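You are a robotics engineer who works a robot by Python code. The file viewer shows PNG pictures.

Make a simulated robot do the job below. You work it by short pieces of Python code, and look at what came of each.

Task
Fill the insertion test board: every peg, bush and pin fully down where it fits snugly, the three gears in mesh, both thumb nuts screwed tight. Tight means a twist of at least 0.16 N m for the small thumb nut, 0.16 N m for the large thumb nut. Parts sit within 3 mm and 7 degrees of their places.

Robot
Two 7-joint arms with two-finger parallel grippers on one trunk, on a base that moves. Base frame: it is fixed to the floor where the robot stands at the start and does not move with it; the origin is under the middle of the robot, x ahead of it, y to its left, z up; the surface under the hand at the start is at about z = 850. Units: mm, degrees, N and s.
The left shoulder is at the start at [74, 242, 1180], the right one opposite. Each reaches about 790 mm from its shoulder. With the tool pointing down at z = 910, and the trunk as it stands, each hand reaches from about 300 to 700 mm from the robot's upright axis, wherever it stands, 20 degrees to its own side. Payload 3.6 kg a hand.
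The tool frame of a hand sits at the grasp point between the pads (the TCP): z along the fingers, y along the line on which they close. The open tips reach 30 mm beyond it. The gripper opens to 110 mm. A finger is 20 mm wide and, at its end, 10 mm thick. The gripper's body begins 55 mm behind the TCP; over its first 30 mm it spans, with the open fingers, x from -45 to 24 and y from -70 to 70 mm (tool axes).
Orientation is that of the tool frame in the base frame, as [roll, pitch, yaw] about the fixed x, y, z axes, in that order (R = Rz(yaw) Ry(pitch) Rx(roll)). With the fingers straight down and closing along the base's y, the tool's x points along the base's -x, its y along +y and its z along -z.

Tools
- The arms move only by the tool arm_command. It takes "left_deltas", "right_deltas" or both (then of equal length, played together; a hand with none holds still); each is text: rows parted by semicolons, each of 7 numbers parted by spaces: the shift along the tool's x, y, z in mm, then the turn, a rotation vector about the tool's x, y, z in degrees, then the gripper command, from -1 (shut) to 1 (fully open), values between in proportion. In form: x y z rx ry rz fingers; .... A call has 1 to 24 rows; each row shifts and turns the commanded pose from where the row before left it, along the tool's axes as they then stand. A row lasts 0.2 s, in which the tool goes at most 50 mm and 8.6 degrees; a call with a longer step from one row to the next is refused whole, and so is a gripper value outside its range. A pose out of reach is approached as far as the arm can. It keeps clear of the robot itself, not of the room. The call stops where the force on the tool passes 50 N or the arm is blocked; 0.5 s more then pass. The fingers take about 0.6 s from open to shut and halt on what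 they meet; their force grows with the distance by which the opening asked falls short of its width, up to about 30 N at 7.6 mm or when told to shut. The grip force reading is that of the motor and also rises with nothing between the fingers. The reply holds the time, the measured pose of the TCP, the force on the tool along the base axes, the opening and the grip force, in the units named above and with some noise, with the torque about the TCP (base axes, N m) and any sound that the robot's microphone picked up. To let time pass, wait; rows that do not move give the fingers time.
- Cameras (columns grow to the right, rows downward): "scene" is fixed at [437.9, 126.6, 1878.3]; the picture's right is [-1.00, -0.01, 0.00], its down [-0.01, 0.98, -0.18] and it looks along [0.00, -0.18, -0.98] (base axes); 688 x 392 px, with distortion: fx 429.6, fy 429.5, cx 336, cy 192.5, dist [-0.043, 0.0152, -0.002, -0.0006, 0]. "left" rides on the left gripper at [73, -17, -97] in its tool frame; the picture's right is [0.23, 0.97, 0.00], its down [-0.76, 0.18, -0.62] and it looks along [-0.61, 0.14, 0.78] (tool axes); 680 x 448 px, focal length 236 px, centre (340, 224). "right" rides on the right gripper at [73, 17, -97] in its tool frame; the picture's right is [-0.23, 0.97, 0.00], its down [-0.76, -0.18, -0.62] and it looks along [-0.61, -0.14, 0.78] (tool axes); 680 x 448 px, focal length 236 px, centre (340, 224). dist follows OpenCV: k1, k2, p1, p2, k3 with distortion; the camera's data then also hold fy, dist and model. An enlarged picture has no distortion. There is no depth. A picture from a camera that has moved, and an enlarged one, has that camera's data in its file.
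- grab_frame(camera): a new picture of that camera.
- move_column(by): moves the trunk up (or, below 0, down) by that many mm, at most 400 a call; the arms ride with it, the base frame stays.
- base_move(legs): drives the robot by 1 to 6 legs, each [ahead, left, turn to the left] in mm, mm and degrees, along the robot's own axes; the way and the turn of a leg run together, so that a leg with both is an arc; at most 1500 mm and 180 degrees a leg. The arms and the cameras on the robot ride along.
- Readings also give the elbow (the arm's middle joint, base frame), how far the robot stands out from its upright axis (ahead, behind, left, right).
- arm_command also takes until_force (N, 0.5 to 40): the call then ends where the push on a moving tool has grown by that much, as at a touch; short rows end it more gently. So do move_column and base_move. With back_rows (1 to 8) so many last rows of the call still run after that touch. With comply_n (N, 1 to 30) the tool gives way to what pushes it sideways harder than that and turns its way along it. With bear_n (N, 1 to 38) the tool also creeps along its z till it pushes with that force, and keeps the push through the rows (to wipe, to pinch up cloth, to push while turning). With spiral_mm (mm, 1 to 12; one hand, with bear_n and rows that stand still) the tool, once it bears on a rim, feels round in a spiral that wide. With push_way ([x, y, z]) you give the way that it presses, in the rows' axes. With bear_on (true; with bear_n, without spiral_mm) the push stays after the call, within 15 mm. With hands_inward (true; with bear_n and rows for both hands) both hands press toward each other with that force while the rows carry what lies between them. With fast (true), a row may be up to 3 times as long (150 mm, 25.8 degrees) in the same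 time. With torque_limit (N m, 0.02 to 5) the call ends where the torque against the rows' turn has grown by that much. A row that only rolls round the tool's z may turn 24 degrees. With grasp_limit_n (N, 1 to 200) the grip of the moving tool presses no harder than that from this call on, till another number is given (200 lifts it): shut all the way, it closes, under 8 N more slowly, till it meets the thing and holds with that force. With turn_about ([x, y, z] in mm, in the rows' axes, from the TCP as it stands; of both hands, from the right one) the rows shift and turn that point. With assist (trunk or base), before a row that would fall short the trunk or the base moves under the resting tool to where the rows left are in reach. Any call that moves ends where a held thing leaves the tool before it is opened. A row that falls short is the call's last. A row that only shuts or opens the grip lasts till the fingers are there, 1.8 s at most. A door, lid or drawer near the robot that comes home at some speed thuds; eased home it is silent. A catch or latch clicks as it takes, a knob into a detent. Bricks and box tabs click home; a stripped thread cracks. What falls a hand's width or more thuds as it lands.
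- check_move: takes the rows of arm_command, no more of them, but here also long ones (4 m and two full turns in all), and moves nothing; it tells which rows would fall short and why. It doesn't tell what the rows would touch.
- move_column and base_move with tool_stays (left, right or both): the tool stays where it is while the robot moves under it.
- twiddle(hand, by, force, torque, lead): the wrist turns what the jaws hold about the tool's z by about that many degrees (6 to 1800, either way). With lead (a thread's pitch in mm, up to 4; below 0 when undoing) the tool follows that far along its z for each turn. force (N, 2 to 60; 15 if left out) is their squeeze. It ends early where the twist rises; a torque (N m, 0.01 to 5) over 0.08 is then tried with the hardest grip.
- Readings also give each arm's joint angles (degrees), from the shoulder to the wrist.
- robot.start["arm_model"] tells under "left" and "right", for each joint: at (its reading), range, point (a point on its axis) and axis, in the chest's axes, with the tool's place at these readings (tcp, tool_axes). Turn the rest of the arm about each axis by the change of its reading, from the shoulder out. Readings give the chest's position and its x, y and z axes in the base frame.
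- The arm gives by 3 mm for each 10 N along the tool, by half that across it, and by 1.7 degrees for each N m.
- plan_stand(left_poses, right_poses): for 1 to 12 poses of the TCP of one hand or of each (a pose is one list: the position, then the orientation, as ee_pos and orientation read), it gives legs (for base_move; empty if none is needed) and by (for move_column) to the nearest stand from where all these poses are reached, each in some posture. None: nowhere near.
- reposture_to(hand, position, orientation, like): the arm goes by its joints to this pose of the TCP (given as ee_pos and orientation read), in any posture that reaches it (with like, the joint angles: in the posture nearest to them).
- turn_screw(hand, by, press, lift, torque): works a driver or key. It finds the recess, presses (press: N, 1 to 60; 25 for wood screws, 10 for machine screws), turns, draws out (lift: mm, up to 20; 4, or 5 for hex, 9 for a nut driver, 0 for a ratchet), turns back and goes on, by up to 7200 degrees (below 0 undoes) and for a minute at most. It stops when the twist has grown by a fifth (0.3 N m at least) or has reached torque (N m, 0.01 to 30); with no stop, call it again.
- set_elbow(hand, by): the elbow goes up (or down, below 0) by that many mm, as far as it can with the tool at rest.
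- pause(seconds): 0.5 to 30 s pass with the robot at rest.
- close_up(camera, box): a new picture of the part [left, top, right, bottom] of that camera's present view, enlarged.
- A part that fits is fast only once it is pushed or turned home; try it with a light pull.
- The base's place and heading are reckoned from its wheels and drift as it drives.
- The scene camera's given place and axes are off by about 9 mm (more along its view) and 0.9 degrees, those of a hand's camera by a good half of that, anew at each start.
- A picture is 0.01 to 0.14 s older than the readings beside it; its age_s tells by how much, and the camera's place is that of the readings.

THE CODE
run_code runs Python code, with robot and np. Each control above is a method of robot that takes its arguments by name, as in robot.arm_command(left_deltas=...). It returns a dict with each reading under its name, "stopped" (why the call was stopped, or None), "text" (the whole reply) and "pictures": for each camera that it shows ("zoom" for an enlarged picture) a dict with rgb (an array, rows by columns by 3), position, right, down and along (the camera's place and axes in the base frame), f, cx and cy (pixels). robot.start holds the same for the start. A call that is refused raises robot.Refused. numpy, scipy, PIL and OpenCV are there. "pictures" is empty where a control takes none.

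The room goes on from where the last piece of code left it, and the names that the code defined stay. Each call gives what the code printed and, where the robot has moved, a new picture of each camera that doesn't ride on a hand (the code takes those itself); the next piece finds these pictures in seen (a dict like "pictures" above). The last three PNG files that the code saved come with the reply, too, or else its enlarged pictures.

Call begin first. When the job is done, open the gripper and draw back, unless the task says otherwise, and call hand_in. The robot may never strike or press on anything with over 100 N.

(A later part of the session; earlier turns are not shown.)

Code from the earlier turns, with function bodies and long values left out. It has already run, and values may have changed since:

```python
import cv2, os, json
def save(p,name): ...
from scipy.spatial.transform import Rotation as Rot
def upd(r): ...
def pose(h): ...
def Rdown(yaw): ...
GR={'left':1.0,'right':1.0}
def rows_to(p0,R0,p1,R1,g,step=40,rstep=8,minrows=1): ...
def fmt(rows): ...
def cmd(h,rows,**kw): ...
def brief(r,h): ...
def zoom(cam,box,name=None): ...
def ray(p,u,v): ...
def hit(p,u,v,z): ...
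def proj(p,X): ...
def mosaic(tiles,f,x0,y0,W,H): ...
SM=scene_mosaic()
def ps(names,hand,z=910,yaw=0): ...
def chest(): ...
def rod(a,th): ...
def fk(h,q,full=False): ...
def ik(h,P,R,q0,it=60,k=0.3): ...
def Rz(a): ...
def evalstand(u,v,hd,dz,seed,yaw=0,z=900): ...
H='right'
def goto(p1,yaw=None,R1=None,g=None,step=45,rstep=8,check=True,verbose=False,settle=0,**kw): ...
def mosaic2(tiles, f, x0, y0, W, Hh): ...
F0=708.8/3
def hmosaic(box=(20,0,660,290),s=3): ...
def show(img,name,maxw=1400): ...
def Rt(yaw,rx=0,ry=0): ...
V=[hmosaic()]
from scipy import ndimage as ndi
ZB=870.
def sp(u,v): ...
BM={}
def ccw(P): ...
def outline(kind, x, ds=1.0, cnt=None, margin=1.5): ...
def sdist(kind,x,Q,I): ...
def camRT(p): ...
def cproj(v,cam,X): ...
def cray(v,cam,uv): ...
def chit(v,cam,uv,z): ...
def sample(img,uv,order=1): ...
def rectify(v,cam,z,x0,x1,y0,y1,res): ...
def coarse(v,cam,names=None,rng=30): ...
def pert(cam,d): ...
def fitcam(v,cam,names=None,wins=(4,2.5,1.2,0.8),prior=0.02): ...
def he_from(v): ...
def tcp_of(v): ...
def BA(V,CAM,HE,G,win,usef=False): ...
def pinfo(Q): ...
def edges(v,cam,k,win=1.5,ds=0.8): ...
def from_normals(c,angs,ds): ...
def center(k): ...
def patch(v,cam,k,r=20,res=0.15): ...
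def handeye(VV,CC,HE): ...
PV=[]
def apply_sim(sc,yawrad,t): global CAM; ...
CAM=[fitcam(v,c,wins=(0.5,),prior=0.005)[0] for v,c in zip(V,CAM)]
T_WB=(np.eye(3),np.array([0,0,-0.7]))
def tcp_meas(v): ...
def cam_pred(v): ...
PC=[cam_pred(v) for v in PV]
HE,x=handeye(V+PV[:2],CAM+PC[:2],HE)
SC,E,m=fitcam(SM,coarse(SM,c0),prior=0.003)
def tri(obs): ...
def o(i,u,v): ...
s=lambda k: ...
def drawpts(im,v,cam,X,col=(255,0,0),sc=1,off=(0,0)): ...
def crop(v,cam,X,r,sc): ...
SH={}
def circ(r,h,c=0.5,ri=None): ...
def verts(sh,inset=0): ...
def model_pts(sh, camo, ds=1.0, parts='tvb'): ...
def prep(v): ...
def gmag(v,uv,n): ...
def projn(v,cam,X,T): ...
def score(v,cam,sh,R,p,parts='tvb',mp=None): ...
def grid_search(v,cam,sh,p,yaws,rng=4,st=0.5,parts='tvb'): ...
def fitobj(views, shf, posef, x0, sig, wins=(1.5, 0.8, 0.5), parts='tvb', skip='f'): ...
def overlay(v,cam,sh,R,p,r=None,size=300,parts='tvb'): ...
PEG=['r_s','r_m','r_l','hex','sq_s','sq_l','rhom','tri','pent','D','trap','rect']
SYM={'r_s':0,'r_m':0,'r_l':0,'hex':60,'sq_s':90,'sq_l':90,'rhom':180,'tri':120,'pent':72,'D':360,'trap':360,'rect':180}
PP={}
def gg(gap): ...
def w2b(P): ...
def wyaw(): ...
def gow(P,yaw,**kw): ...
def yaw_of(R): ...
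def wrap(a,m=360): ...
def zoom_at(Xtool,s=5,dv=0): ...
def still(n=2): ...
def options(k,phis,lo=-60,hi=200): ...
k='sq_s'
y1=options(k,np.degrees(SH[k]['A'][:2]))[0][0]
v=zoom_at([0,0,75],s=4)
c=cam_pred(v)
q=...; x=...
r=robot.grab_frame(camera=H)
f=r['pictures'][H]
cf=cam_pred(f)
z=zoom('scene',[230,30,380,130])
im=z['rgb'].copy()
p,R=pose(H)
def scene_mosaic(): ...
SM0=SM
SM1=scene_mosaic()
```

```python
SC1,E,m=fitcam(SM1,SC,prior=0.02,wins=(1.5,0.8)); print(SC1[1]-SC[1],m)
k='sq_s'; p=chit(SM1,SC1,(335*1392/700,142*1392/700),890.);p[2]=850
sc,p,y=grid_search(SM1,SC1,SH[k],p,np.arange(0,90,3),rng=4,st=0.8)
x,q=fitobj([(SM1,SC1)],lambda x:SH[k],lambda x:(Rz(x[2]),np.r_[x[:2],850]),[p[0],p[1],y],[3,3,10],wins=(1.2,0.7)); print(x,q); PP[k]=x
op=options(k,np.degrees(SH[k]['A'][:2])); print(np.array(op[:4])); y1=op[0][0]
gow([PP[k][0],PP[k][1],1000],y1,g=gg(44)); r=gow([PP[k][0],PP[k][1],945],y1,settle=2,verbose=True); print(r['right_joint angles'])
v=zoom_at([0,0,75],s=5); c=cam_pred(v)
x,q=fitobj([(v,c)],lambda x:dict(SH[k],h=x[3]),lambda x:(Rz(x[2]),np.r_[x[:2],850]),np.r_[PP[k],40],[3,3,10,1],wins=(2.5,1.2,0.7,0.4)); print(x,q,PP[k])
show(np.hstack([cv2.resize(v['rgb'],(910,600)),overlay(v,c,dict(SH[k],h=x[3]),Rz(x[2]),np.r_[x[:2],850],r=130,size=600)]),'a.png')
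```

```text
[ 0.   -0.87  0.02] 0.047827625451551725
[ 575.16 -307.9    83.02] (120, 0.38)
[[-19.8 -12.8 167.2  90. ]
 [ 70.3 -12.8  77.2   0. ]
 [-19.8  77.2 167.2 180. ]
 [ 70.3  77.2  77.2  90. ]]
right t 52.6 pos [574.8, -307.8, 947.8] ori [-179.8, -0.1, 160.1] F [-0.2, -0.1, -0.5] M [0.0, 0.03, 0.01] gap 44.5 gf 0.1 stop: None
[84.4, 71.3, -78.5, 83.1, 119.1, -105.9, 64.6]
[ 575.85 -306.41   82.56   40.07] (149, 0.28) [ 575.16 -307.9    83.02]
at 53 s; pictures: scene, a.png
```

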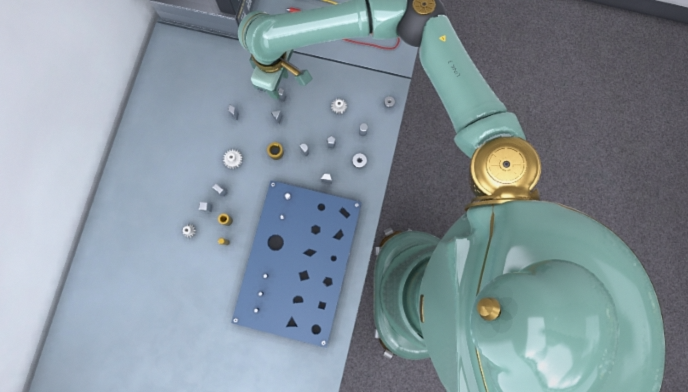

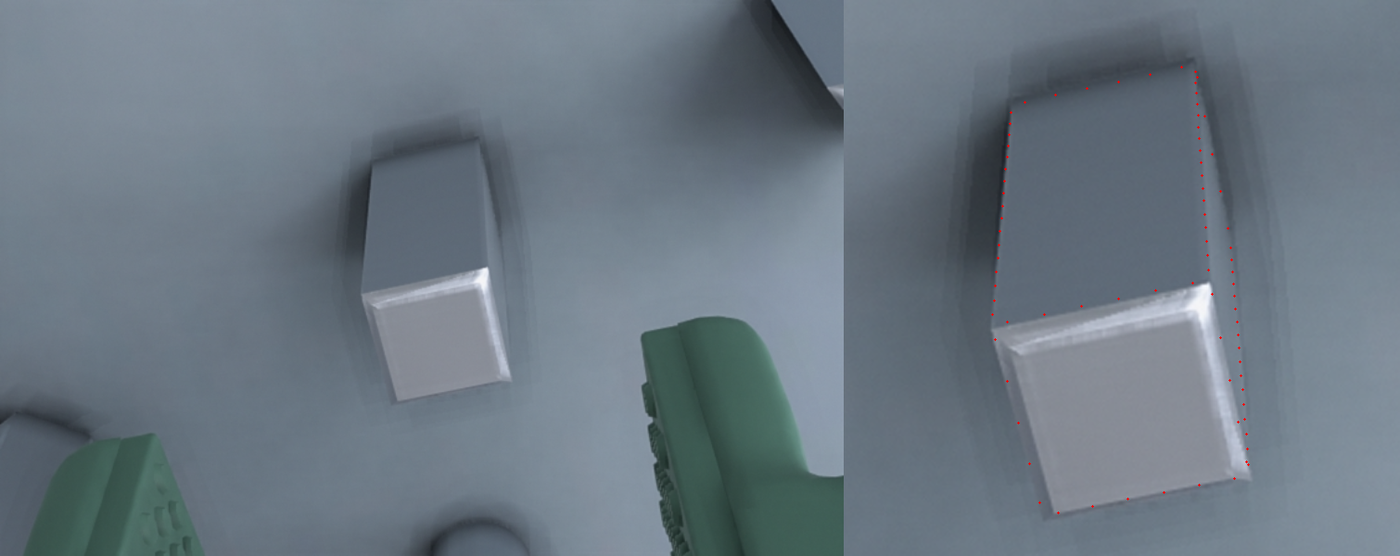

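```python
def tool_from_cam(c):
    R=c[0]@HE[0].T; return c[1]-R@HE[1],R
def rel(cur,tgt,g=None,step=45,minrows=1,settle=0,**kw):
    if g is not None: GR[H]=g
    rows=rows_to(cur[0],cur[1],np.array(tgt[0],float),tgt[1],GR[H],step,8,minrows)+[[0]*6+[GR[H]]]*settle
    return cmd(H,rows,**kw)
def grip(g,n=4,**kw):
    GR[H]=g; return cmd(H,[[0]*6+[g]]*n,**kw)
PP[k]=x[:3]
cur=tool_from_cam(c); y1=PP[k][2]+167.2-90-180; Rg=Rdown(y1); print(y1)
ZG=900.5
t1=(np.r_[PP[k][:2],930.],Rg); r=rel(cur,t1,g=gg(32),settle=1); brief(r,H)
t2=(np.r_[PP[k][:2],ZG],Rg); r=rel(t1,t2,step=15,settle=1,until_force=6); brief(r,H)
v1=zoom_at([0,0,35],s=5); c1=cam_pred(v1)
x1,q=fitobj([(v1,c1)],lambda x:SH[k],lambda x:(Rz(x[2]),np.r_[x[:2],850]),PP[k],[3,3,10],wins=(1.5,0.7,0.4),skip=''); print(x1,q)
pt,Rt_=tool_from_cam(c1); print('peg in tool',Rt_.T@(np.r_[x1[:2],850]-pt))
show(overlay(v1,c1,SH[k],Rz(x1[2]),np.r_[x1[:2],850],size=600),'a.png')
```

```text
-20.242537173812536
right t 53.4 pos [574.9, -305.5, 930.5] ori [179.9, 0.1, 159.8] F [-0.3, 0.3, 0.0] M [-0.04, 0.0, 0.0] gap 32.7 gf 0.1 stop: None
right t 55.0 pos [573.9, -305.7, 901.9] ori [179.9, 0.0, 159.8] F [-0.1, 0.3, 0.3] M [-0.01, 0.0, 0.0] gap 32.7 gf 0.0 stop: None
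[ 575.18 -305.28   83.34] (161, 0.31)
peg in tool [-0.98  0.55 51.16]
at 55 s; pictures: scene, a.png
```

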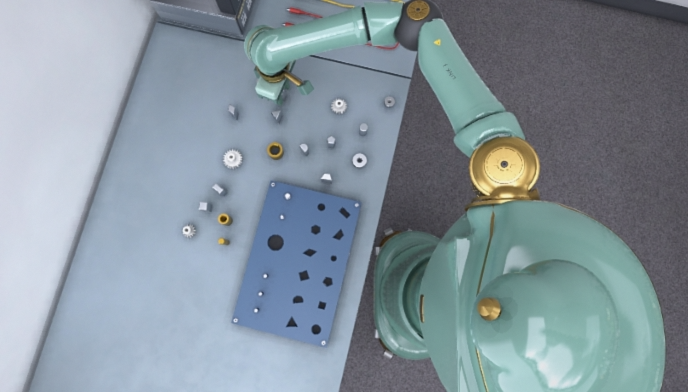

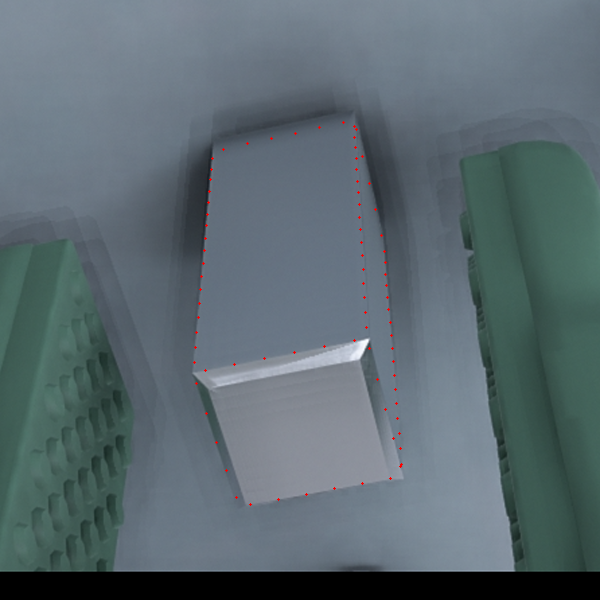

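```python
r=cmd(H,[[-0.9,0.5,0,0,0,0,GR[H]],[0,0,0,0,0,0,GR[H]]])
r=grip(-1,5); brief(r,H)
r=cmd(H,[[0,0,-10,0,0,0,-1],[0,0,-25,0,0,0,-1],[0,0,-35,0,0,0,-1],[0,0,0,0,0,0,-1]]); brief(r,H)
v2=zoom_at([0,0,35],s=6)
FLIP=np.diag([-1.,1,-1])
def inhand_pose(x): # x: px,py,pz(bottom centre in tool), yaw of the object relative to tool (about up), tilt x, tilt y
    return Rot.from_rotvec(np.radians([x[4],x[5],0])).as_matrix()@FLIP@Rz(x[3]),np.array(x[:3])
x0=[0,0,51.2,x1[2]-y1,0,0]
xh,q=fitobj([(v2,HE)],lambda x:SH[k],inhand_pose,x0,[2,1,0.7,3,0.5,1.5],wins=(1.5,0.7,0.4),skip=''); print(x0,xh,q)
show(np.hstack([v2['rgb'],overlay(v2,HE,SH[k],*inhand_pose(xh),r=220,size=448)]),'a.png')
```

```text
right t 57.1 pos [575.1, -306.2, 901.9] ori [179.9, 0.0, 159.8] F [-0.9, 0.2, -0.4] M [-0.02, -0.02, 0.01] gap 13.0 gf 30.0 stop: None
right t 58.3 pos [575.2, -306.6, 968.8] ori [179.9, 0.0, 159.8] F [0.2, -0.3, 0.7] M [0.0, -0.01, -0.04] gap 13.0 gf 29.9 stop: None
[0, 0, 51.2, np.float64(103.58715403202676), 0, 0] [  1.6   -0.15  50.76 103.51   0.29   2.59] (81, 0.23)
at 58 s; pictures: scene, a.png
```

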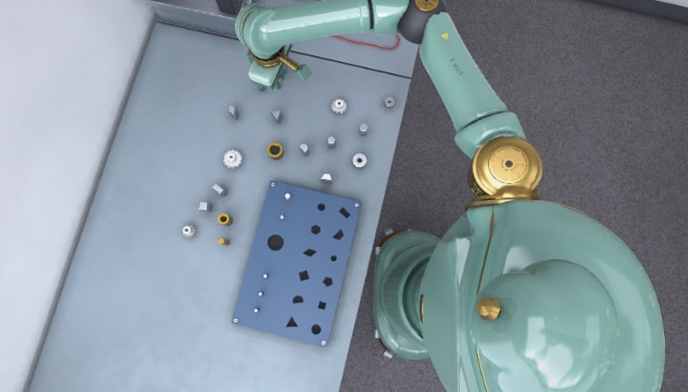

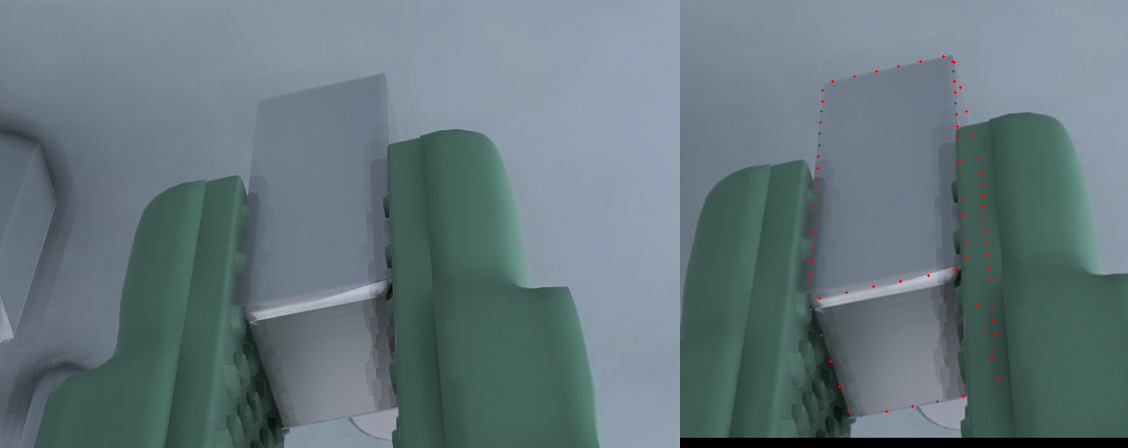

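```python
ims=[]
for k2 in ['trap','pent']:
    vs=[(V[i],CAM[i]) for i in (0,1,4,7)]+[(PV[i],PC[i]) for i in ((0,1) if k2=='trap' else (1,))]
    shf=lambda x:dict(SH[k2],h=x[3],d=SH[k2]['d']+x[4],cb=0.0)
    x,q=fitobj(vs,shf,lambda x:(Rz(x[2]),np.r_[x[:2],850]),np.r_[PP[k2],40,0],[3,3,10,2,0.5],wins=(2,1.2,0.7,0.5),parts='tv',skip=''); print(k2,x,q)
    ims.append(np.hstack([overlay(v,c,shf(x),Rz(x[2]),np.r_[x[:2],850],size=460) for v,c in [vs[1],vs[2],vs[4]]]))
show(np.vstack(ims),'a.png')
```

```text
trap [458.97 -99.36 123.89  39.57   0.03] (755, 0.31)
pent [ 450.66 -188.61   44.58   39.84    0.04] (843, 0.3)
at 58 s; pictures: a.png
```

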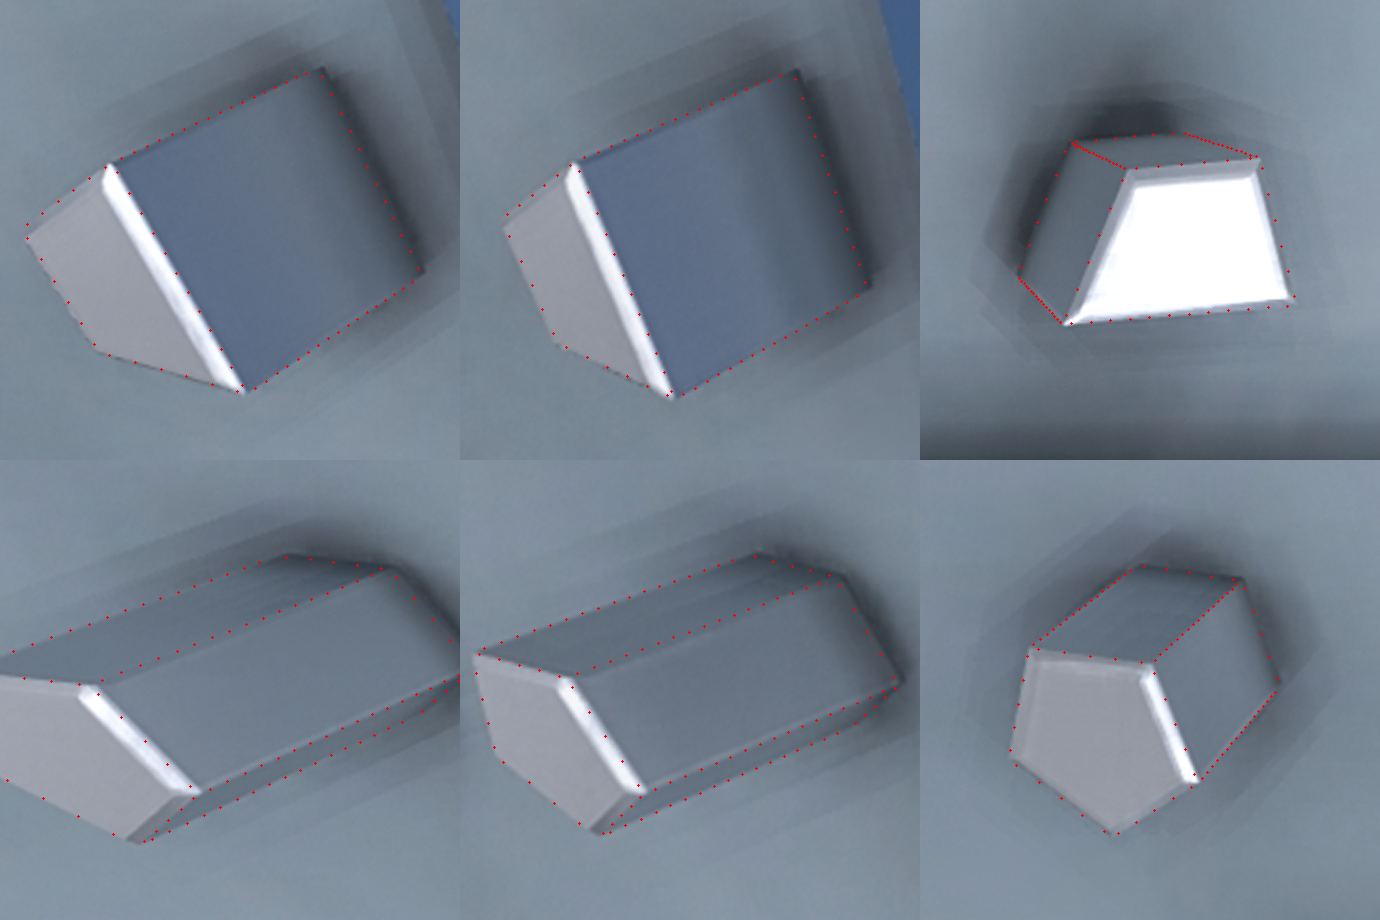

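```python
for k2 in PEG: SH[k2].update(h=40.,c=1.2,cb=0.0)
x1,q=fitobj([(v1,c1)],lambda x:SH[k],lambda x:(Rz(x[2]),np.r_[x[:2],x[3]]),np.r_[PP[k],850],[3,3,10,3],wins=(1.5,0.7,0.4),skip=''); print(x1,q,Rt_.T@(np.r_[x1[:2],x1[3]]-pt))
xh,q=fitobj([(v2,HE)],lambda x:SH[k],inhand_pose,x0,[2,1,0.7,3,0.5,1.5],wins=(1.5,0.7,0.4),skip=''); print(x0,xh,q)
# board outline as an extra feature
cs=np.array([chit(SM,SC,(u,v+780),ZB)[:2] for u,v in [(603,31),(1148,163),(939,1045),(362,895)]]); print(ccw(cs))
def tool_for(xh,P,objyaw):
    # tool pose (kept upright) that puts the held thing's bottom centre at P with that yaw
    R=Rdown(objyaw-xh[3]); return np.array(P)-R@np.array(xh[:3]),R
tg=tool_for(xh,np.r_[center(k),ZB+45],90)
print(tg[0],yaw_of(tg[1]))
p,R=pose(H); goto([p[0],p[1],990]); gow(np.r_[tg[0][:2],990],yaw_of(tg[1])); r=gow(np.r_[tg[0][:2],ZB+51+25],yaw_of(tg[1]),settle=2,verbose=True); print(r['right_joint angles'])
vb=hmosaic(); c0=cam_pred(vb); cb,E,m=fitcam(vb,c0,wins=(1.5,0.8,0.5),prior=0.1); print(cb[1]-c0[1],np.degrees(Rot.from_matrix(cb[0]@c0[0].T).as_rotvec()),{a:len(e[1]) for a,e in E.items()},m)
show(vb,'a.png')
```

```text
[ 574.62 -304.92   82.89  851.2 ] (163, 0.13) [-0.33  0.69 49.96]
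[0, 0, 51.2, np.float64(103.58715403202676), 0, 0] [  1.02  -0.28  50.89 103.41   0.4    2.09] (84, 0.27)
[[666.12 236.25]
 [450.98 285.29]
 [376.9  -44.12]
 [591.89 -92.66]]
[464.4  192.87 965.89] -13.40797829283106
right t 62.4 pos [463.5, 193.0, 945.3] ori [-179.6, 0.1, 166.8] F [0.9, 0.6, -1.2] M [0.01, -0.01, -0.02] gap 13.0 gf 30.1 stop: None
[95.8, 13.9, -95.1, 111.5, 117.7, -103.8, 143.3]
[-0.8  -1.18  0.52] [0.06 0.03 0.04] {'rect': 59, 'hex': 51, 'trap': 78, 'rhom': 69, 'sq_l': 15, 'pent': 72, 'sq_s': 48, 'tri': 89, 'r_m': 58, 'r_s': 48, 'r_l': 82, 'big': 28} 0.055419818840785506
at 62 s; pictures: scene, a.png
```

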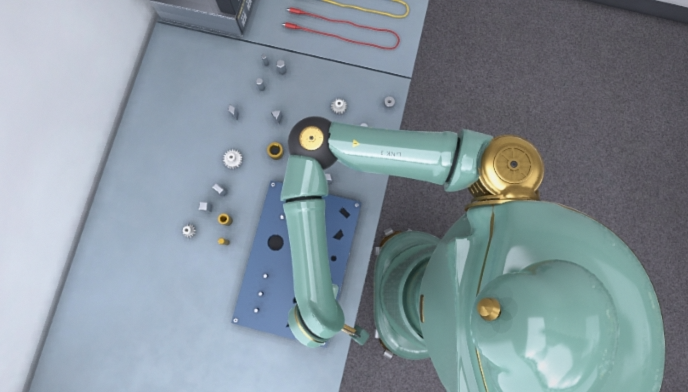

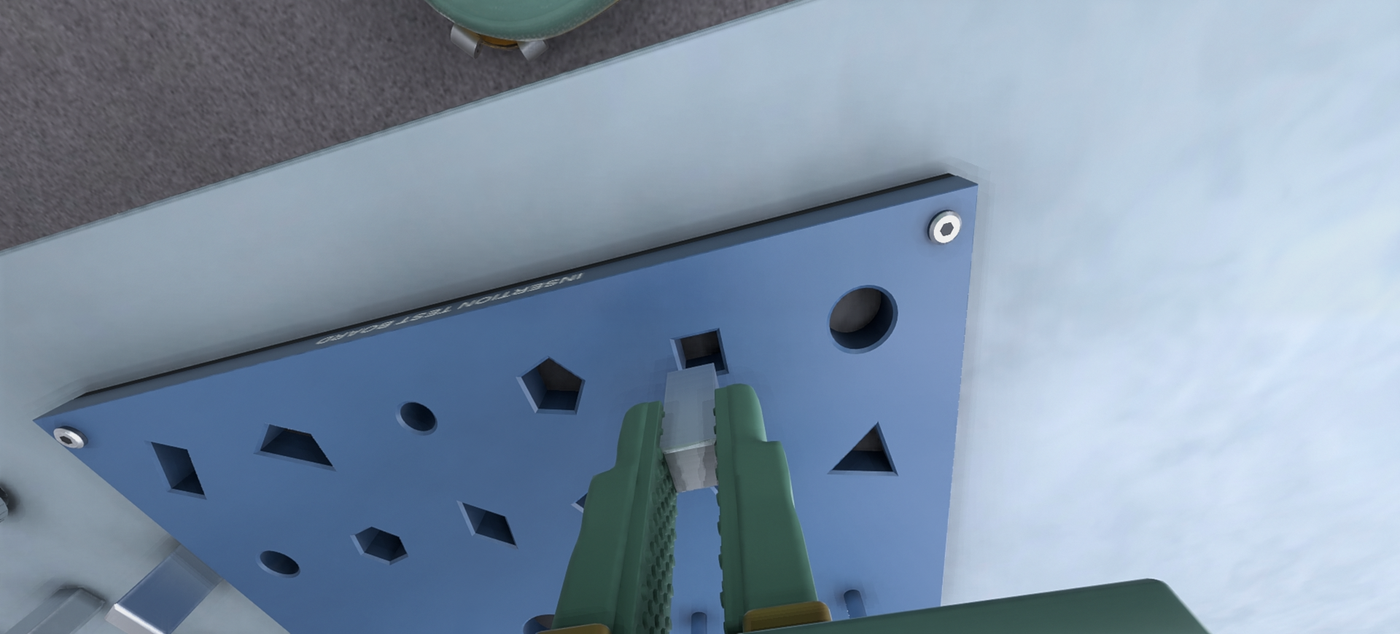

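```python
v3=zoom_at([0,0,35],s=6)
xh2,q=fitobj([(v3,HE)],lambda x:SH[k],inhand_pose,[0.5,0,50.5,103,0,1],[2,1,0.7,3,0.5,2.5],wins=(1.5,0.7,0.4),skip=''); print(xh2,q)
def tool_for(xh,P,objyaw):
    Ro,po=inhand_pose(xh); R=Rz(objyaw)@Ro.T; return np.array(P)-R@po,R
def obj_err(cur,xh,P,objyaw):
    Ro,po=inhand_pose(xh); return cur[0]+cur[1]@po-P, np.degrees(Rot.from_matrix(cur[1]@Ro@Rz(objyaw).T).as_rotvec())
def locate(box=(60,40,620,260),s=2.4,prior=0.15):
    vb=hmosaic(box,s); c0=cam_pred(vb); cb,E,m=fitcam(vb,c0,wins=(2,1.0,0.5),prior=prior)
    print('  loc d',cb[1]-c0[1],np.degrees(Rot.from_matrix(cb[0]@c0[0].T).as_rotvec()),len(E),sum(len(e[1]) for e in E.values()),round(m,3)); return tool_from_cam(cb),vb,cb
cur=tool_from_cam(cb); xh=xh2
tg=tool_for(xh,np.r_[center(k),ZB+2.5],90); r=rel(cur,tg,step=15,settle=2); brief(r,H)
cur,vb,cb=locate(); print(obj_err(cur,xh,np.r_[center(k),ZB+2.5],90))
v4=zoom_at([0,0,45],s=6)
show(np.hstack([overlay(v3,HE,SH[k],*inhand_pose(xh),r=220,size=448),v4['rgb']]),'a.png')
```

```text
[  1.42  -0.22  50.12 102.6   -0.5    1.83] (75, 0.2)
right t 63.2 pos [463.4, 193.0, 925.7] ori [-179.7, 2.2, 167.3] F [0.5, 0.1, 0.2] M [-0.01, -0.01, -0.04] gap 13.0 gf 29.8 stop: None
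  loc d [ 0.04  0.45 -0.7 ] [-0.02  0.05  0.01] 11 613 0.048
(array([1.1 , 0.62, 1.73]), array([ 0.05, -0.41, -0.08]))
at 63 s; pictures: scene, a.png
```

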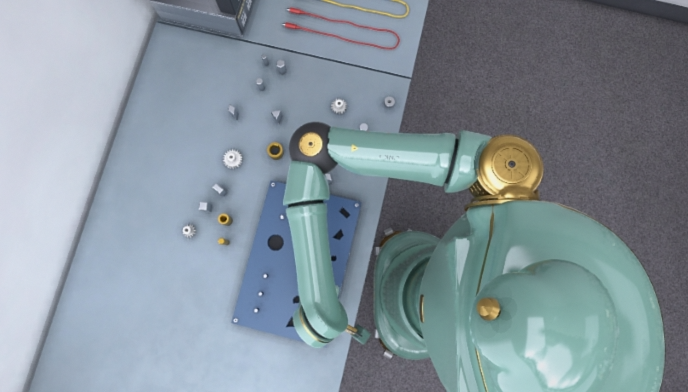

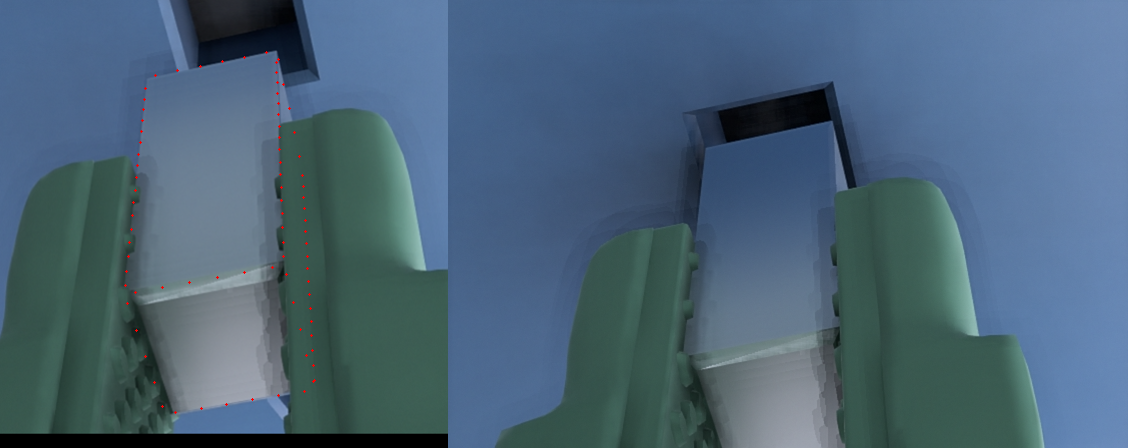

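```python
for i in range(3):
    r=rel(cur,tg,settle=2); brief(r,H)
    cur,vb,cb=locate(); print(obj_err(cur,xh,np.r_[center(k),ZB+2.5],90))
r=still(3);brief(r,H); cur,vb,cb=locate(); print(obj_err(cur,xh,np.r_[center(k),ZB+2.5],90))
v4=zoom_at([0,0,45],s=6);show(v4,'a.png')
```

```text
right t 63.9 pos [465.0, 193.0, 924.2] ori [-179.5, 1.7, 167.3] F [0.1, 0.6, -0.4] M [0.02, 0.0, 0.01] gap 13.0 gf 29.8 stop: None
  loc d [-0.92 -0.07 -0.58] [-0.02 -0.    0.09] 11 596 0.054
(array([ 0.35, -0.2 ,  0.25]), array([ 0.03,  0.13, -0.03]))
right t 64.6 pos [464.4, 194.3, 924.5] ori [-179.5, 1.7, 167.3] F [-0.2, -0.6, 1.3] M [-0.02, -0.04, -0.03] gap 13.0 gf 30.1 stop: None
  loc d [-1.15  0.67 -0.17] [-0.04 -0.01  0.05] 11 600 0.055
(array([-0.16,  0.96,  0.78]), array([ 0.02,  0.12, -0.07]))
right t 65.3 pos [462.4, 194.0, 924.2] ori [-179.5, 1.7, 167.3] F [0.6, 0.4, -0.8] M [-0.01, 0.02, 0.02] gap 13.0 gf 30.5 stop: None
  loc d [-0.17 -0.09 -0.81] [-0.01  0.03  0.07] 11 598 0.054
(array([0.17, 0.1 , 0.27]), array([ 0.04,  0.15, -0.05]))
right t 66.0 pos [462.5, 193.9, 924.2] ori [-179.5, 1.7, 167.3] F [-0.1, -0.5, -0.3] M [0.0, 0.05, -0.01] gap 13.0 gf 30.0 stop: None
  loc d [-0.19 -0.07 -0.85] [-0.03  0.01  0.07] 11 601 0.049
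(array([0.26, 0.06, 0.28]), array([ 0.02,  0.11, -0.05]))
at 66 s; pictures: scene, a.png
```

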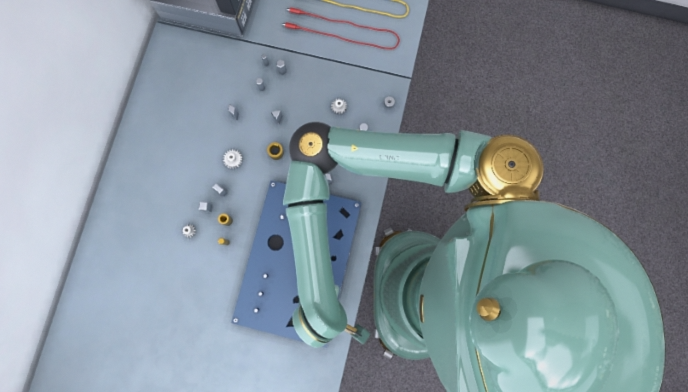

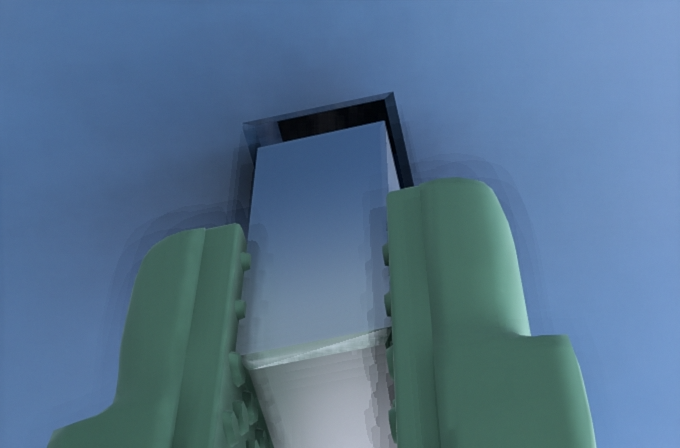

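```python
def down(d,step=2.,**kw):
    p,R=pose(H); n=int(np.ceil(abs(d)/step)); dl=R.T@T_WB[0].T@np.array([0,0,-d/n])
    return cmd(H,[list(dl)+[0,0,0,GR[H]]]*n,**kw)
r=down(21,until_force=10); print(r['text'])
r=still(3); brief(r,H)
cur,vb,cb=locate(); print(obj_err(cur,xh,np.r_[center(k),854],90))
v4=zoom_at([0,0,35],s=5);show(v4,'a.png')
```

```text
clock: 68.4
left_ee_pos: [393.6, 574.3, 1102.5]
left_orientation: [179.8, 0.0, 80.0]
left_force: [0.2, -1.0, 0.5]
left_moment: [0.01, 0.0, 0.02]
left_finger_gap: 109.8
left_finger_force: 0.1
left_joint angles: [139.8, 91.4, -104.2, 133.9, 163.4, -141.2, 0.9]
left_elbow: [187.6, 749.4, 1185.6]
right_ee_pos: [463.6, 194.3, 906.9]
right_orientation: [-179.5, 1.9, 167.7]
right_force: [1.9, -1.7, 9.6]
right_moment: [-0.01, 0.02, 0.0]
right_finger_gap: 13.0
right_finger_force: 29.7
right_joint angles: [90.7, 13.0, -97.6, 110.6, 109.8, -102.8, 142.9]
right_elbow: [467.8, -89.4, 1134.1]
right joints allow a turn about the tool's z of: [30.0, -340.0]
trunk travel left (down, up): [-295.0, 468.0]
robot x, y, heading: [92.4, 195.4, -0.5]
stands out: [449.0, 325.0, 621.0, 341.0]
chest position: [144.8, 195.6, 1181.8]
chest axes: [[0.9884, -0.0046, -0.1518], [0.0046, 1.0, 0.0], [0.1518, -0.0007, 0.9884]]
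right t 69.1 pos [463.7, 194.4, 906.8] ori [-179.5, 1.9, 167.7] F [1.4, -2.1, 10.0] M [-0.02, 0.02, -0.02] gap 13.0 gf 29.8 stop: None
  loc d [-1.44 -0.25  0.18] [ 0.03 -0.07  0.03] 8 437 0.05
(array([-0.28,  0.11,  1.54]), array([ 0.  , -0.16,  0.37]))
at 69 s; pictures: scene, a.png
```

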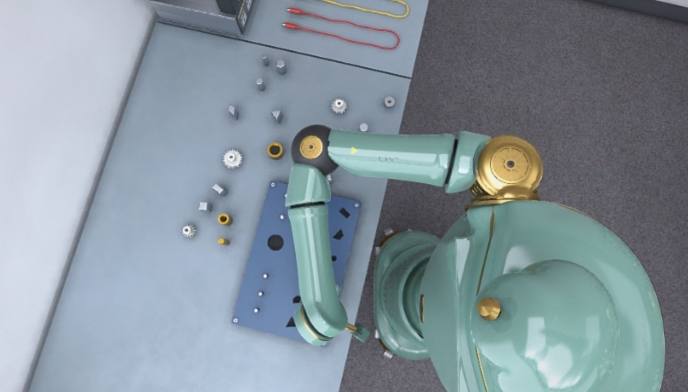

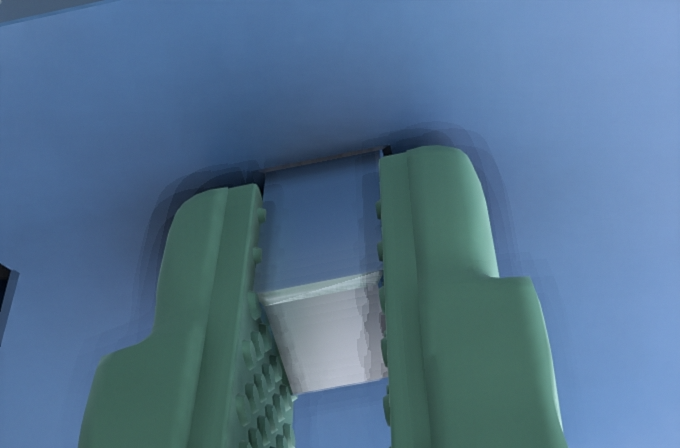

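```python
r=down(4,step=1,until_force=14); r=still(3); brief(r,H)
cur,vb,cb=locate(); print(obj_err(cur,xh,np.r_[center(k),854],90))
r=down(-6,step=3); brief(r,H)
r=grip(gg(26),3); brief(r,H)
r=down(-45,step=15); r=still(1); brief(r,H)
cur,vb,cb=locate()
v5=zoom_at([0,0,75],s=5); c5=cb
def fit_seated(k,v,c,yaw,z0=855):
    return fitobj([(v,c)],lambda x:SH[k],lambda x:(Rz(x[2]),np.r_[x[:2],x[3]]),np.r_[center(k),yaw,z0],[.1,.1,1,3],wins=(1.5,0.7,0.4),parts='t',skip='')
xs,q=fit_seated(k,v5,c5,90); print(xs,q)
show(overlay(v5,c5,SH[k],Rz(xs[2]),np.r_[xs[:2],xs[3]],size=448,parts='t'),'a.png')
```

```text
right t 70.8 pos [463.6, 194.3, 906.7] ori [-179.7, 2.0, 167.7] F [1.6, -1.2, 15.8] M [0.04, 0.04, -0.05] gap 13.0 gf 30.3 stop: None
  loc d [-1.35 -0.49 -0.15] [ 0.02 -0.04  0.03] 8 444 0.05
(array([-0.27,  0.24,  1.45]), array([ 0.2 , -0.19,  0.37]))
right t 71.4 pos [463.7, 194.3, 906.9] ori [-179.7, 2.0, 167.7] F [0.9, 1.3, 3.1] M [0.11, -0.07, -0.02] gap 13.0 gf 29.6 stop: None
right t 72.4 pos [463.4, 193.0, 905.6] ori [-179.7, 2.0, 167.7] F [-0.6, 0.5, -0.2] M [0.02, 0.0, 0.0] gap 25.8 gf 0.0 stop: None
right t 73.8 pos [462.5, 192.4, 951.4] ori [-179.7, 2.0, 167.7] F [0.1, -0.8, 0.4] M [-0.02, 0.0, 0.0] gap 25.8 gf 0.1 stop: None
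  loc d [-0.45  0.45 -0.46] [0.03 0.11 0.03] 11 684 0.065
[463.37 192.86  90.42 856.38] (46, 0.18)
at 74 s; pictures: scene, a.png
```

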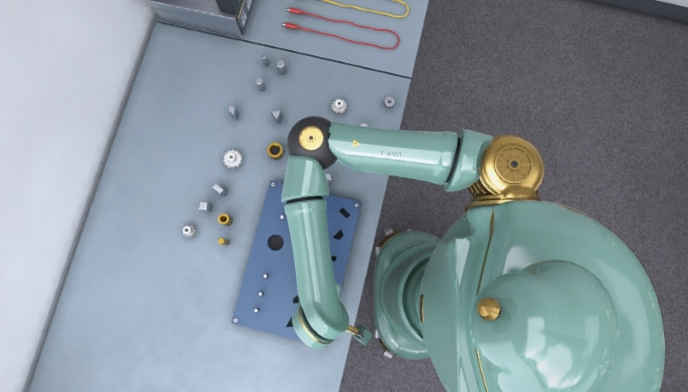

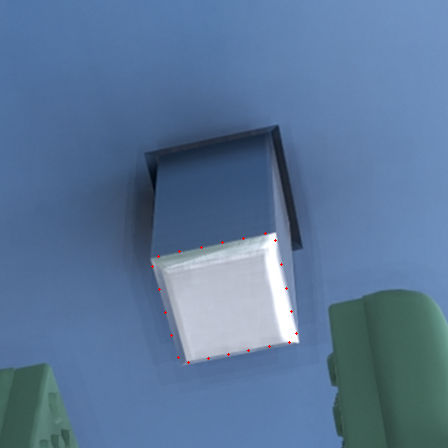

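```python
for k2 in ['sq_s','sq_l','pent','rect','hex']:
    kind,x=BM[k2]; Q=x.reshape(-1,2); cen,L,A,Dd=pinfo(x); out=[]
    for vi,(v,c) in enumerate(zip(V,CAM)):
        for i in range(len(Q)):
            n=np.array([np.cos(np.radians(A[i])),np.sin(np.radians(A[i]))]); mid=(Q[i]+Q[(i+1)%len(Q)])/2-1.2*n
            d=c[1]-np.r_[mid,860]; tn=-(d[:2]@n)/d[2]; tt=(d[:2]@[-n[1],n[0]])/d[2]
            if not(0.3<tn<0.55 and abs(tt)<0.25): continue
            zs=np.arange(869.9,849,-0.1); X=np.array([[np.r_[mid+(s_-tt*8)*np.array([-n[1],n[0]]),z] for z in zs] for s_ in np.arange(-2,2.1,.5)])
            Cc=sample(v['rgb'].astype(np.float32),cproj(v,c,X)).mean(0)
            if not np.isfinite(Cc).all(): continue
            g=np.abs(ndi.gaussian_filter1d(Cc[:,2]-Cc[:,0],2,order=1)); g2=np.abs(ndi.gaussian_filter1d(Cc[:,2],2,order=1))
            a=(zs<860)&(zs>850); b=zs>865
            out.append((round(tn,2),round(zs[a][g[a].argmax()],1),round(zs[b][g2[b].argmax()],1)))
    print(k2,np.array(out).tolist())
```

```text
sq_s [[0.39, 854.6, 868.8], [0.42, 854.3, 868.8], [0.34, 854.8, 869.0]]
sq_l [[0.48, 855.3, 868.6], [0.45, 854.3, 868.7], [0.41, 854.2, 868.7], [0.38, 854.1, 868.7], [0.45, 854.7, 868.7]]
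pent [[0.32, 854.8, 868.7], [0.49, 853.9, 868.5], [0.5, 854.0, 868.7], [0.36, 854.1, 868.7], [0.32, 854.2, 868.7], [0.48, 854.0, 868.6]]
rect []
hex [[0.38, 853.9, 868.6], [0.34, 854.5, 868.7], [0.53, 853.9, 868.6], [0.45, 854.3, 868.5], [0.35, 853.8, 868.7]]
at 74 s; pictures: none, as the robot has not moved
```

```python
PP0=dict(PP); PP0['sq_s']=np.array([517.68,-301.54,75.05])
def visible(v,c,p):
    prep(v); u=cproj(v,c,np.array([np.r_[p[:2],z] for z in (850,870,890)])); h,w=v['rgb'].shape[:2]
    if ((np.r_[p[:2],870]-c[1])@c[0][:,2])<50: return False
    return (u[:,0].min()>20 and u[:,0].max()<w-20 and u[:,1].min()>20 and u[:,1].max()<h-20 and np.nan_to_num(sample(v['fing'],u),nan=1).max()<0.5)
allv=list(zip(V,CAM))+list(zip(PV,PC))
ims=[]
for k2 in PEG:
    vs=[(v,c) for v,c in allv if visible(v,c,PP0[k2])]
    shf=lambda x:dict(SH[k2],h=x[3])
    x,q=fitobj(vs+[(SM,SC)],shf,lambda x:(Rz(x[2]),np.r_[x[:2],850]),np.r_[PP0[k2],40],[3,3,10 if SYM[k2] else .01,3],wins=(3,2,1.2,0.8),parts='tv',skip=''); print(k2,len(vs),x,q)
    if k2!='sq_s': PP[k2]=x[:3]
    ims.append(overlay(*vs[0],shf(x),Rz(x[2]),np.r_[x[:2],850],size=340))
show(np.vstack([np.hstack(ims[i:i+4]) for i in (0,4,8)]),'a.png')
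```

```text
r_s 3 [ 619.73 -398.69   -0.     42.24] (409, 0.41)
r_m 4 [ 628.18 -333.39   -0.     40.07] (538, 0.42)
r_l 3 [ 373.8  -221.16   -0.     40.31] (423, 0.37)
hex 3 [ 578.4  -379.81    3.09   42.19] (715, 0.56)
sq_s 5 [ 518.06 -302.97   76.22   39.85] (825, 0.37)
sq_l 3 [742.19 -26.03  68.83  40.12] (601, 0.39)
rhom 4 [ 690.16 -260.2   108.54   41.  ] (661, 0.46)
tri 5 [ 582.88 -250.39   68.33   40.66] (900, 0.31)
pent 6 [ 450.67 -188.53   44.59   40.06] (1230, 0.27)
D 9 [ 515.83 -168.18  305.43   40.03] (1231, 0.27)
trap 9 [458.98 -99.33 124.05  39.82] (1361, 0.31)
rect 4 [710.43 -67.08   4.92  40.18] (766, 0.46)
at 74 s; pictures: a.png
```

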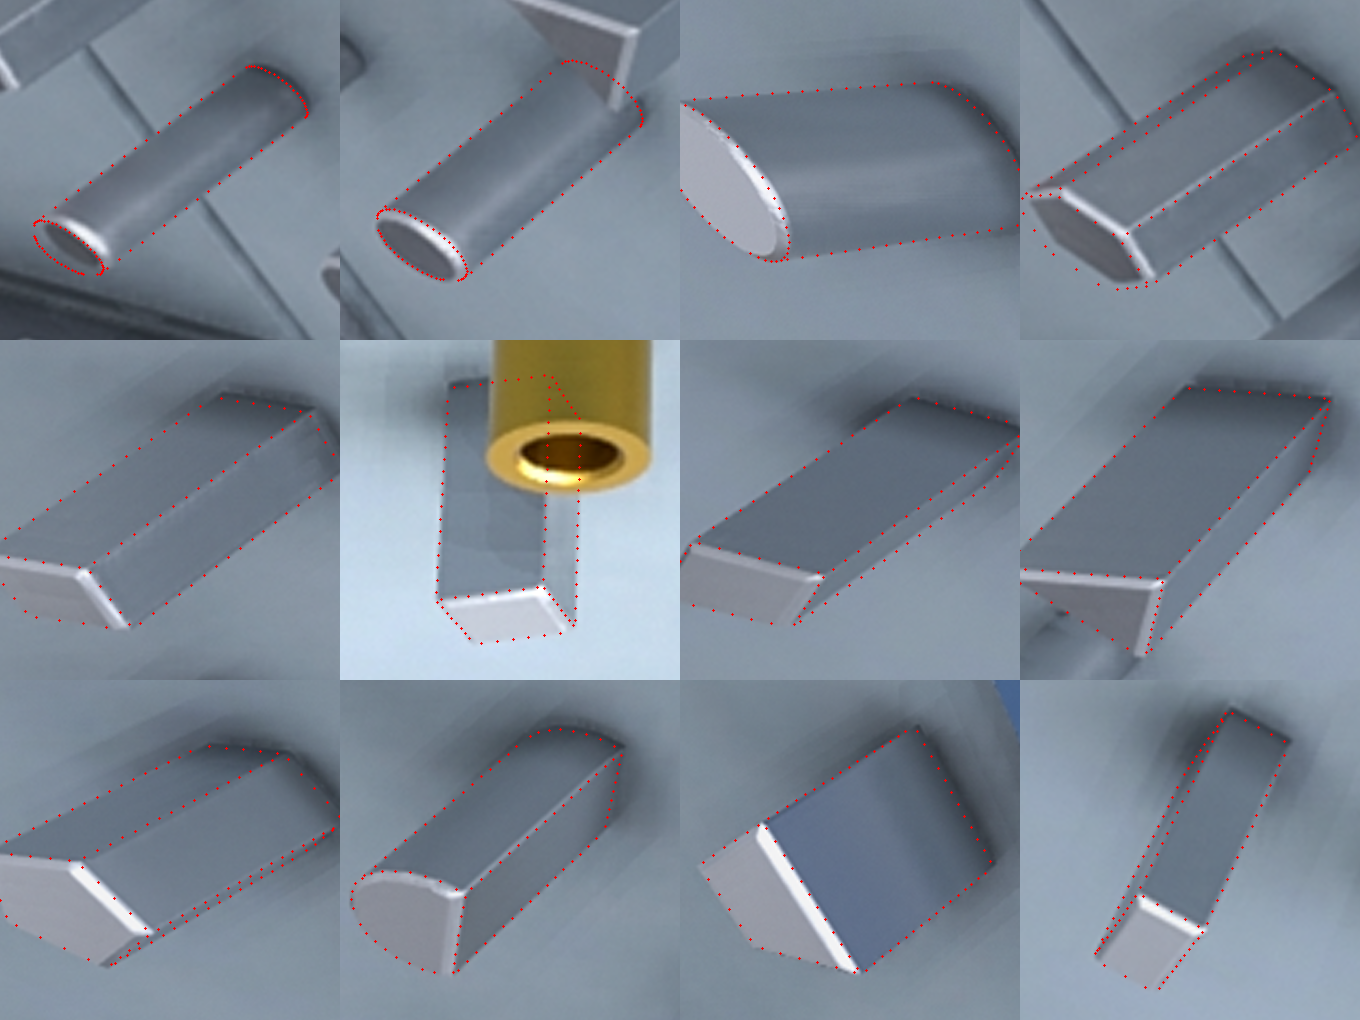

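```python
def zoom_world(P,s=5):
    p,R=pose(H); return zoom_at(R.T@(w2b(P)-p),s)
vs=[(v5,c5)]
for P,yw in [([480,200,980],80),([450,190,980],170)]:
    gow(P,yw,g=1,settle=2); cur,vb,cb=locate(); vs.append((zoom_world(np.r_[center(k),885],6),cb))
pf=lambda x:(Rot.from_rotvec(np.radians([x[4],x[5],0])).as_matrix()@Rz(x[2]),np.r_[x[:2],x[3]])
xs,q=fitobj(vs,lambda x:SH[k],pf,np.r_[center(k),90,855,0,0],[.2,.2,1,3,2,2],wins=(1.5,0.7,0.4),parts='t',skip=''); print(xs,q,center(k))
show(np.hstack([overlay(v,c,SH[k],*pf(xs),size=448) for v,c in vs]),'a.png')
```

```text
loc d [-0.82  0.51 -0.15] [0.02 0.07 0.09] 6 405 0.038
  loc d [-0.59  0.93 -0.4 ] [ 0.01 -0.06  0.03] 9 467 0.031
[463.32 192.84  90.33 856.02   0.06   0.3 ] (138, 0.26) [463.35 192.84]
at 80 s; pictures: scene, a.png
```

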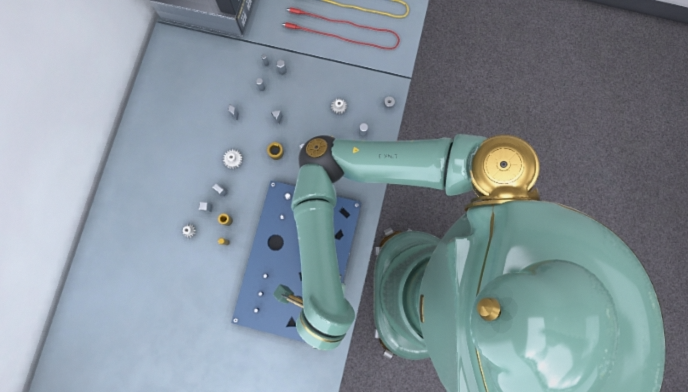

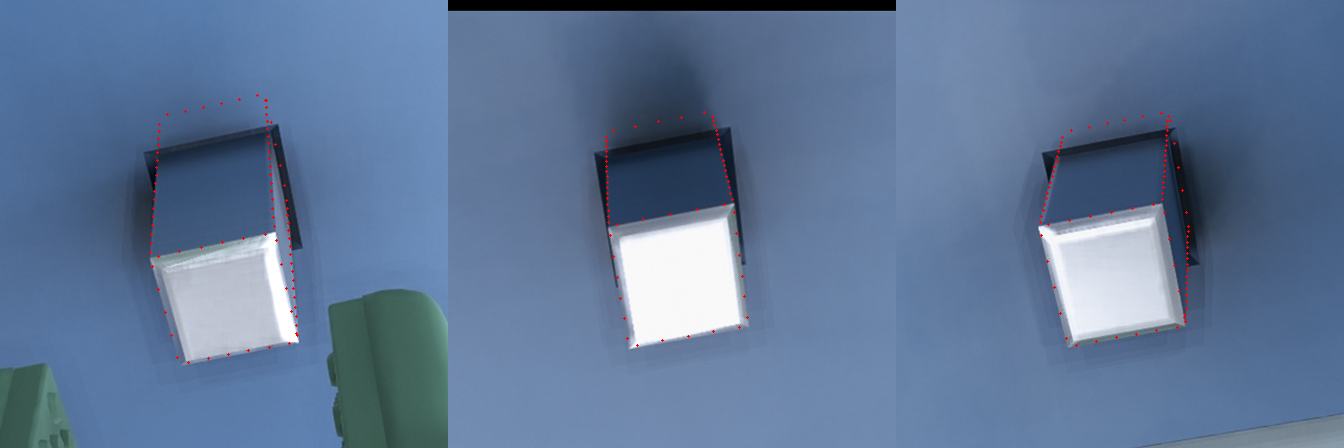

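```python
def rect_wall(v,c,a,b,z0=845,z1=873,res=0.1,n=300):
    s=np.linspace(0,1,n); Z=np.arange(z1,z0,-res); X=np.zeros((len(Z),n,3)); X[...,:2]=a+(b-a)*s[:,None]; X[...,2]=Z[:,None]
    uv=cproj(v,c,X).astype(np.float32); return cv2.remap(v['rgb'],uv[...,0],uv[...,1],cv2.INTER_CUBIC),Z
cs=ccw(cs); ims=[]
for (v,c),(a,b) in [((PV[0],PC[0]),(cs[2],cs[3])),((V[7],CAM[7]),(cs[1],cs[2])),((V[3],CAM[3]),(cs[2],cs[3])),((PV[1],PC[1]),(cs[2],cs[3]))]:
    im,Z=rect_wall(v,c,a+(b-a)*0.3,a+(b-a)*0.7,z0=840,z1=876); im=((im/255.)**0.7*255).astype(np.uint8)
    d=c[1]-np.r_[(a+b)/2,860]; t=(b-a)/np.linalg.norm(b-a); print('tan',(d[:2]@[t[1],-t[0]])/d[2])
    for z in range(840,876,2): im[min(len(Z)-1,int((876-z)*10)),:(25 if z%10==0 else 10)]=(255,0,0)
    ims.append(im)
show(cv2.resize(np.hstack(ims),None,fx=1.1,fy=1.5),'a.png')
for k2 in ['trap','pent','D']:
    vs=[(v,c) for v,c in allv[:13] if visible(v,c,PP0[k2])]
    x,q=fitobj(vs,lambda x:dict(SH[k2],h=x[3]),lambda x:(Rz(x[2]),np.r_[x[:2],x[4]]),np.r_[PP[k2],41,849],[3,3,10,3,3],wins=(2,1.2,0.8),skip=''); print(k2,len(vs),x,q)
```

```text
tan 0.2539812019315925
tan -0.1396441140731248
tan -0.26950754807387595
tan 0.1692790143306898
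trap 9 [458.98 -99.28 124.03  42.97 846.89] (1549, 0.33)
pent 5 [ 450.67 -188.62   44.53   40.79  849.21] (1035, 0.27)
D 7 [ 515.65 -168.36  307.66   41.38  848.5 ] (1117, 0.35)
at 80 s; pictures: a.png
```

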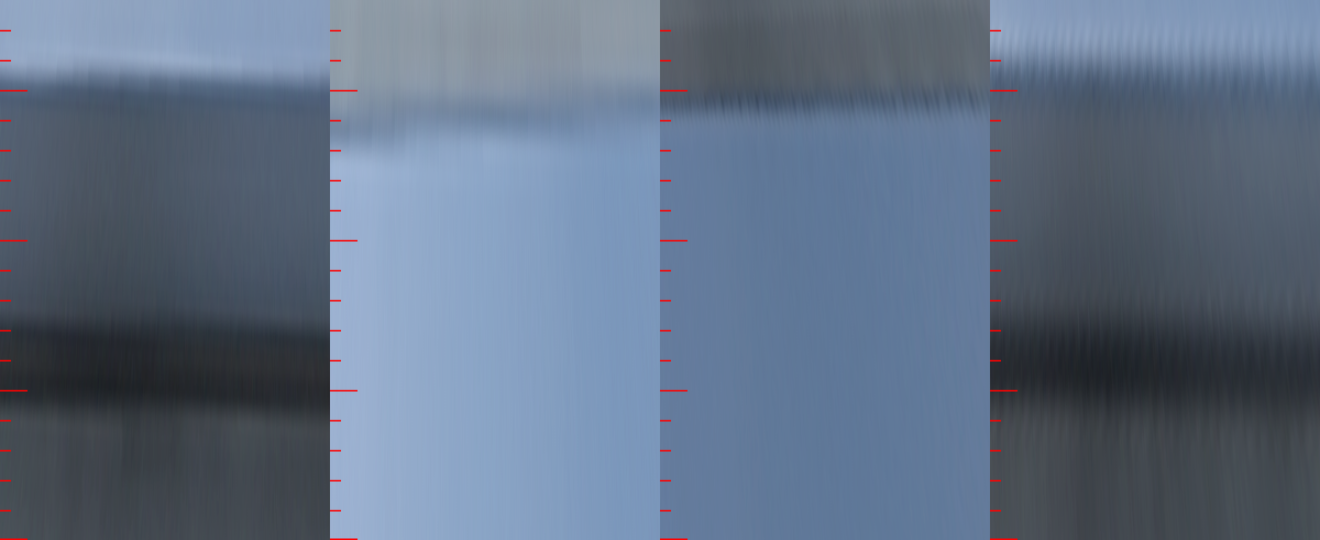

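```python
ZT=848.;ZF=854.
for k2 in PEG: SH[k2].update(h=42.)
T_WB=(np.eye(3),np.array([-0.5,0.2,-1.3]))
for vv in (v2,v3):
    print(fitobj([(vv,HE)],lambda x:SH[k],inhand_pose,[0,0,52.5,103,0,0],[2,1,3,3,0.5,1.5],wins=(1.5,0.7,0.4),skip=''))
    print(fitobj([(vv,HE)],lambda x:SH[k],inhand_pose,[0,0,52.5,103,0,0],[2,1,3,3,0.1,.1],wins=(1.5,0.7,0.4),skip=''))
for vv in (v1,v4,v5):
    pass
c1=cam_pred(v1);pt,Rt_=tool_from_cam(c1)
x1,q=fitobj([(v1,c1)],lambda x:SH[k],lambda x:(Rz(x[2]),np.r_[x[:2],x[3]]),np.r_[PP[k],848],[3,3,10,3],wins=(1.5,0.7,0.4),skip=''); print(x1,q,Rt_.T@(np.r_[x1[:2],x1[3]]-pt))
# seated, still gripped
print(fitobj([(v4,HE)],lambda x:SH[k],inhand_pose,[0,0,52.5,103,0,0],[.3,1,3,3,0.1,.1],wins=(1.5,0.7,0.4),skip='',parts='tv'))
```

```text
(array([ -0.49,  -0.49,  54.03, 103.26,   0.33,   0.99]), (81, 0.28))
(array([  0.35,  -0.44,  52.17, 102.53,   0.01,  -0.02]), (78, 0.3))
(array([  1.04,  -0.36,  50.81, 101.53,   0.08,  -0.46]), (71, 0.26))
(array([  0.97,  -0.44,  51.21, 100.99,  -0.01,  -0.02]), (71, 0.28))
[ 574.14 -304.71   83.05  849.42] (159, 0.14) [-0.35  0.7  51.13]
(array([  0.12,   0.12,  52.7 , 102.78,   0.  ,  -0.03]), (43, 0.34))
at 80 s; pictures: none, as the robot has not moved
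```

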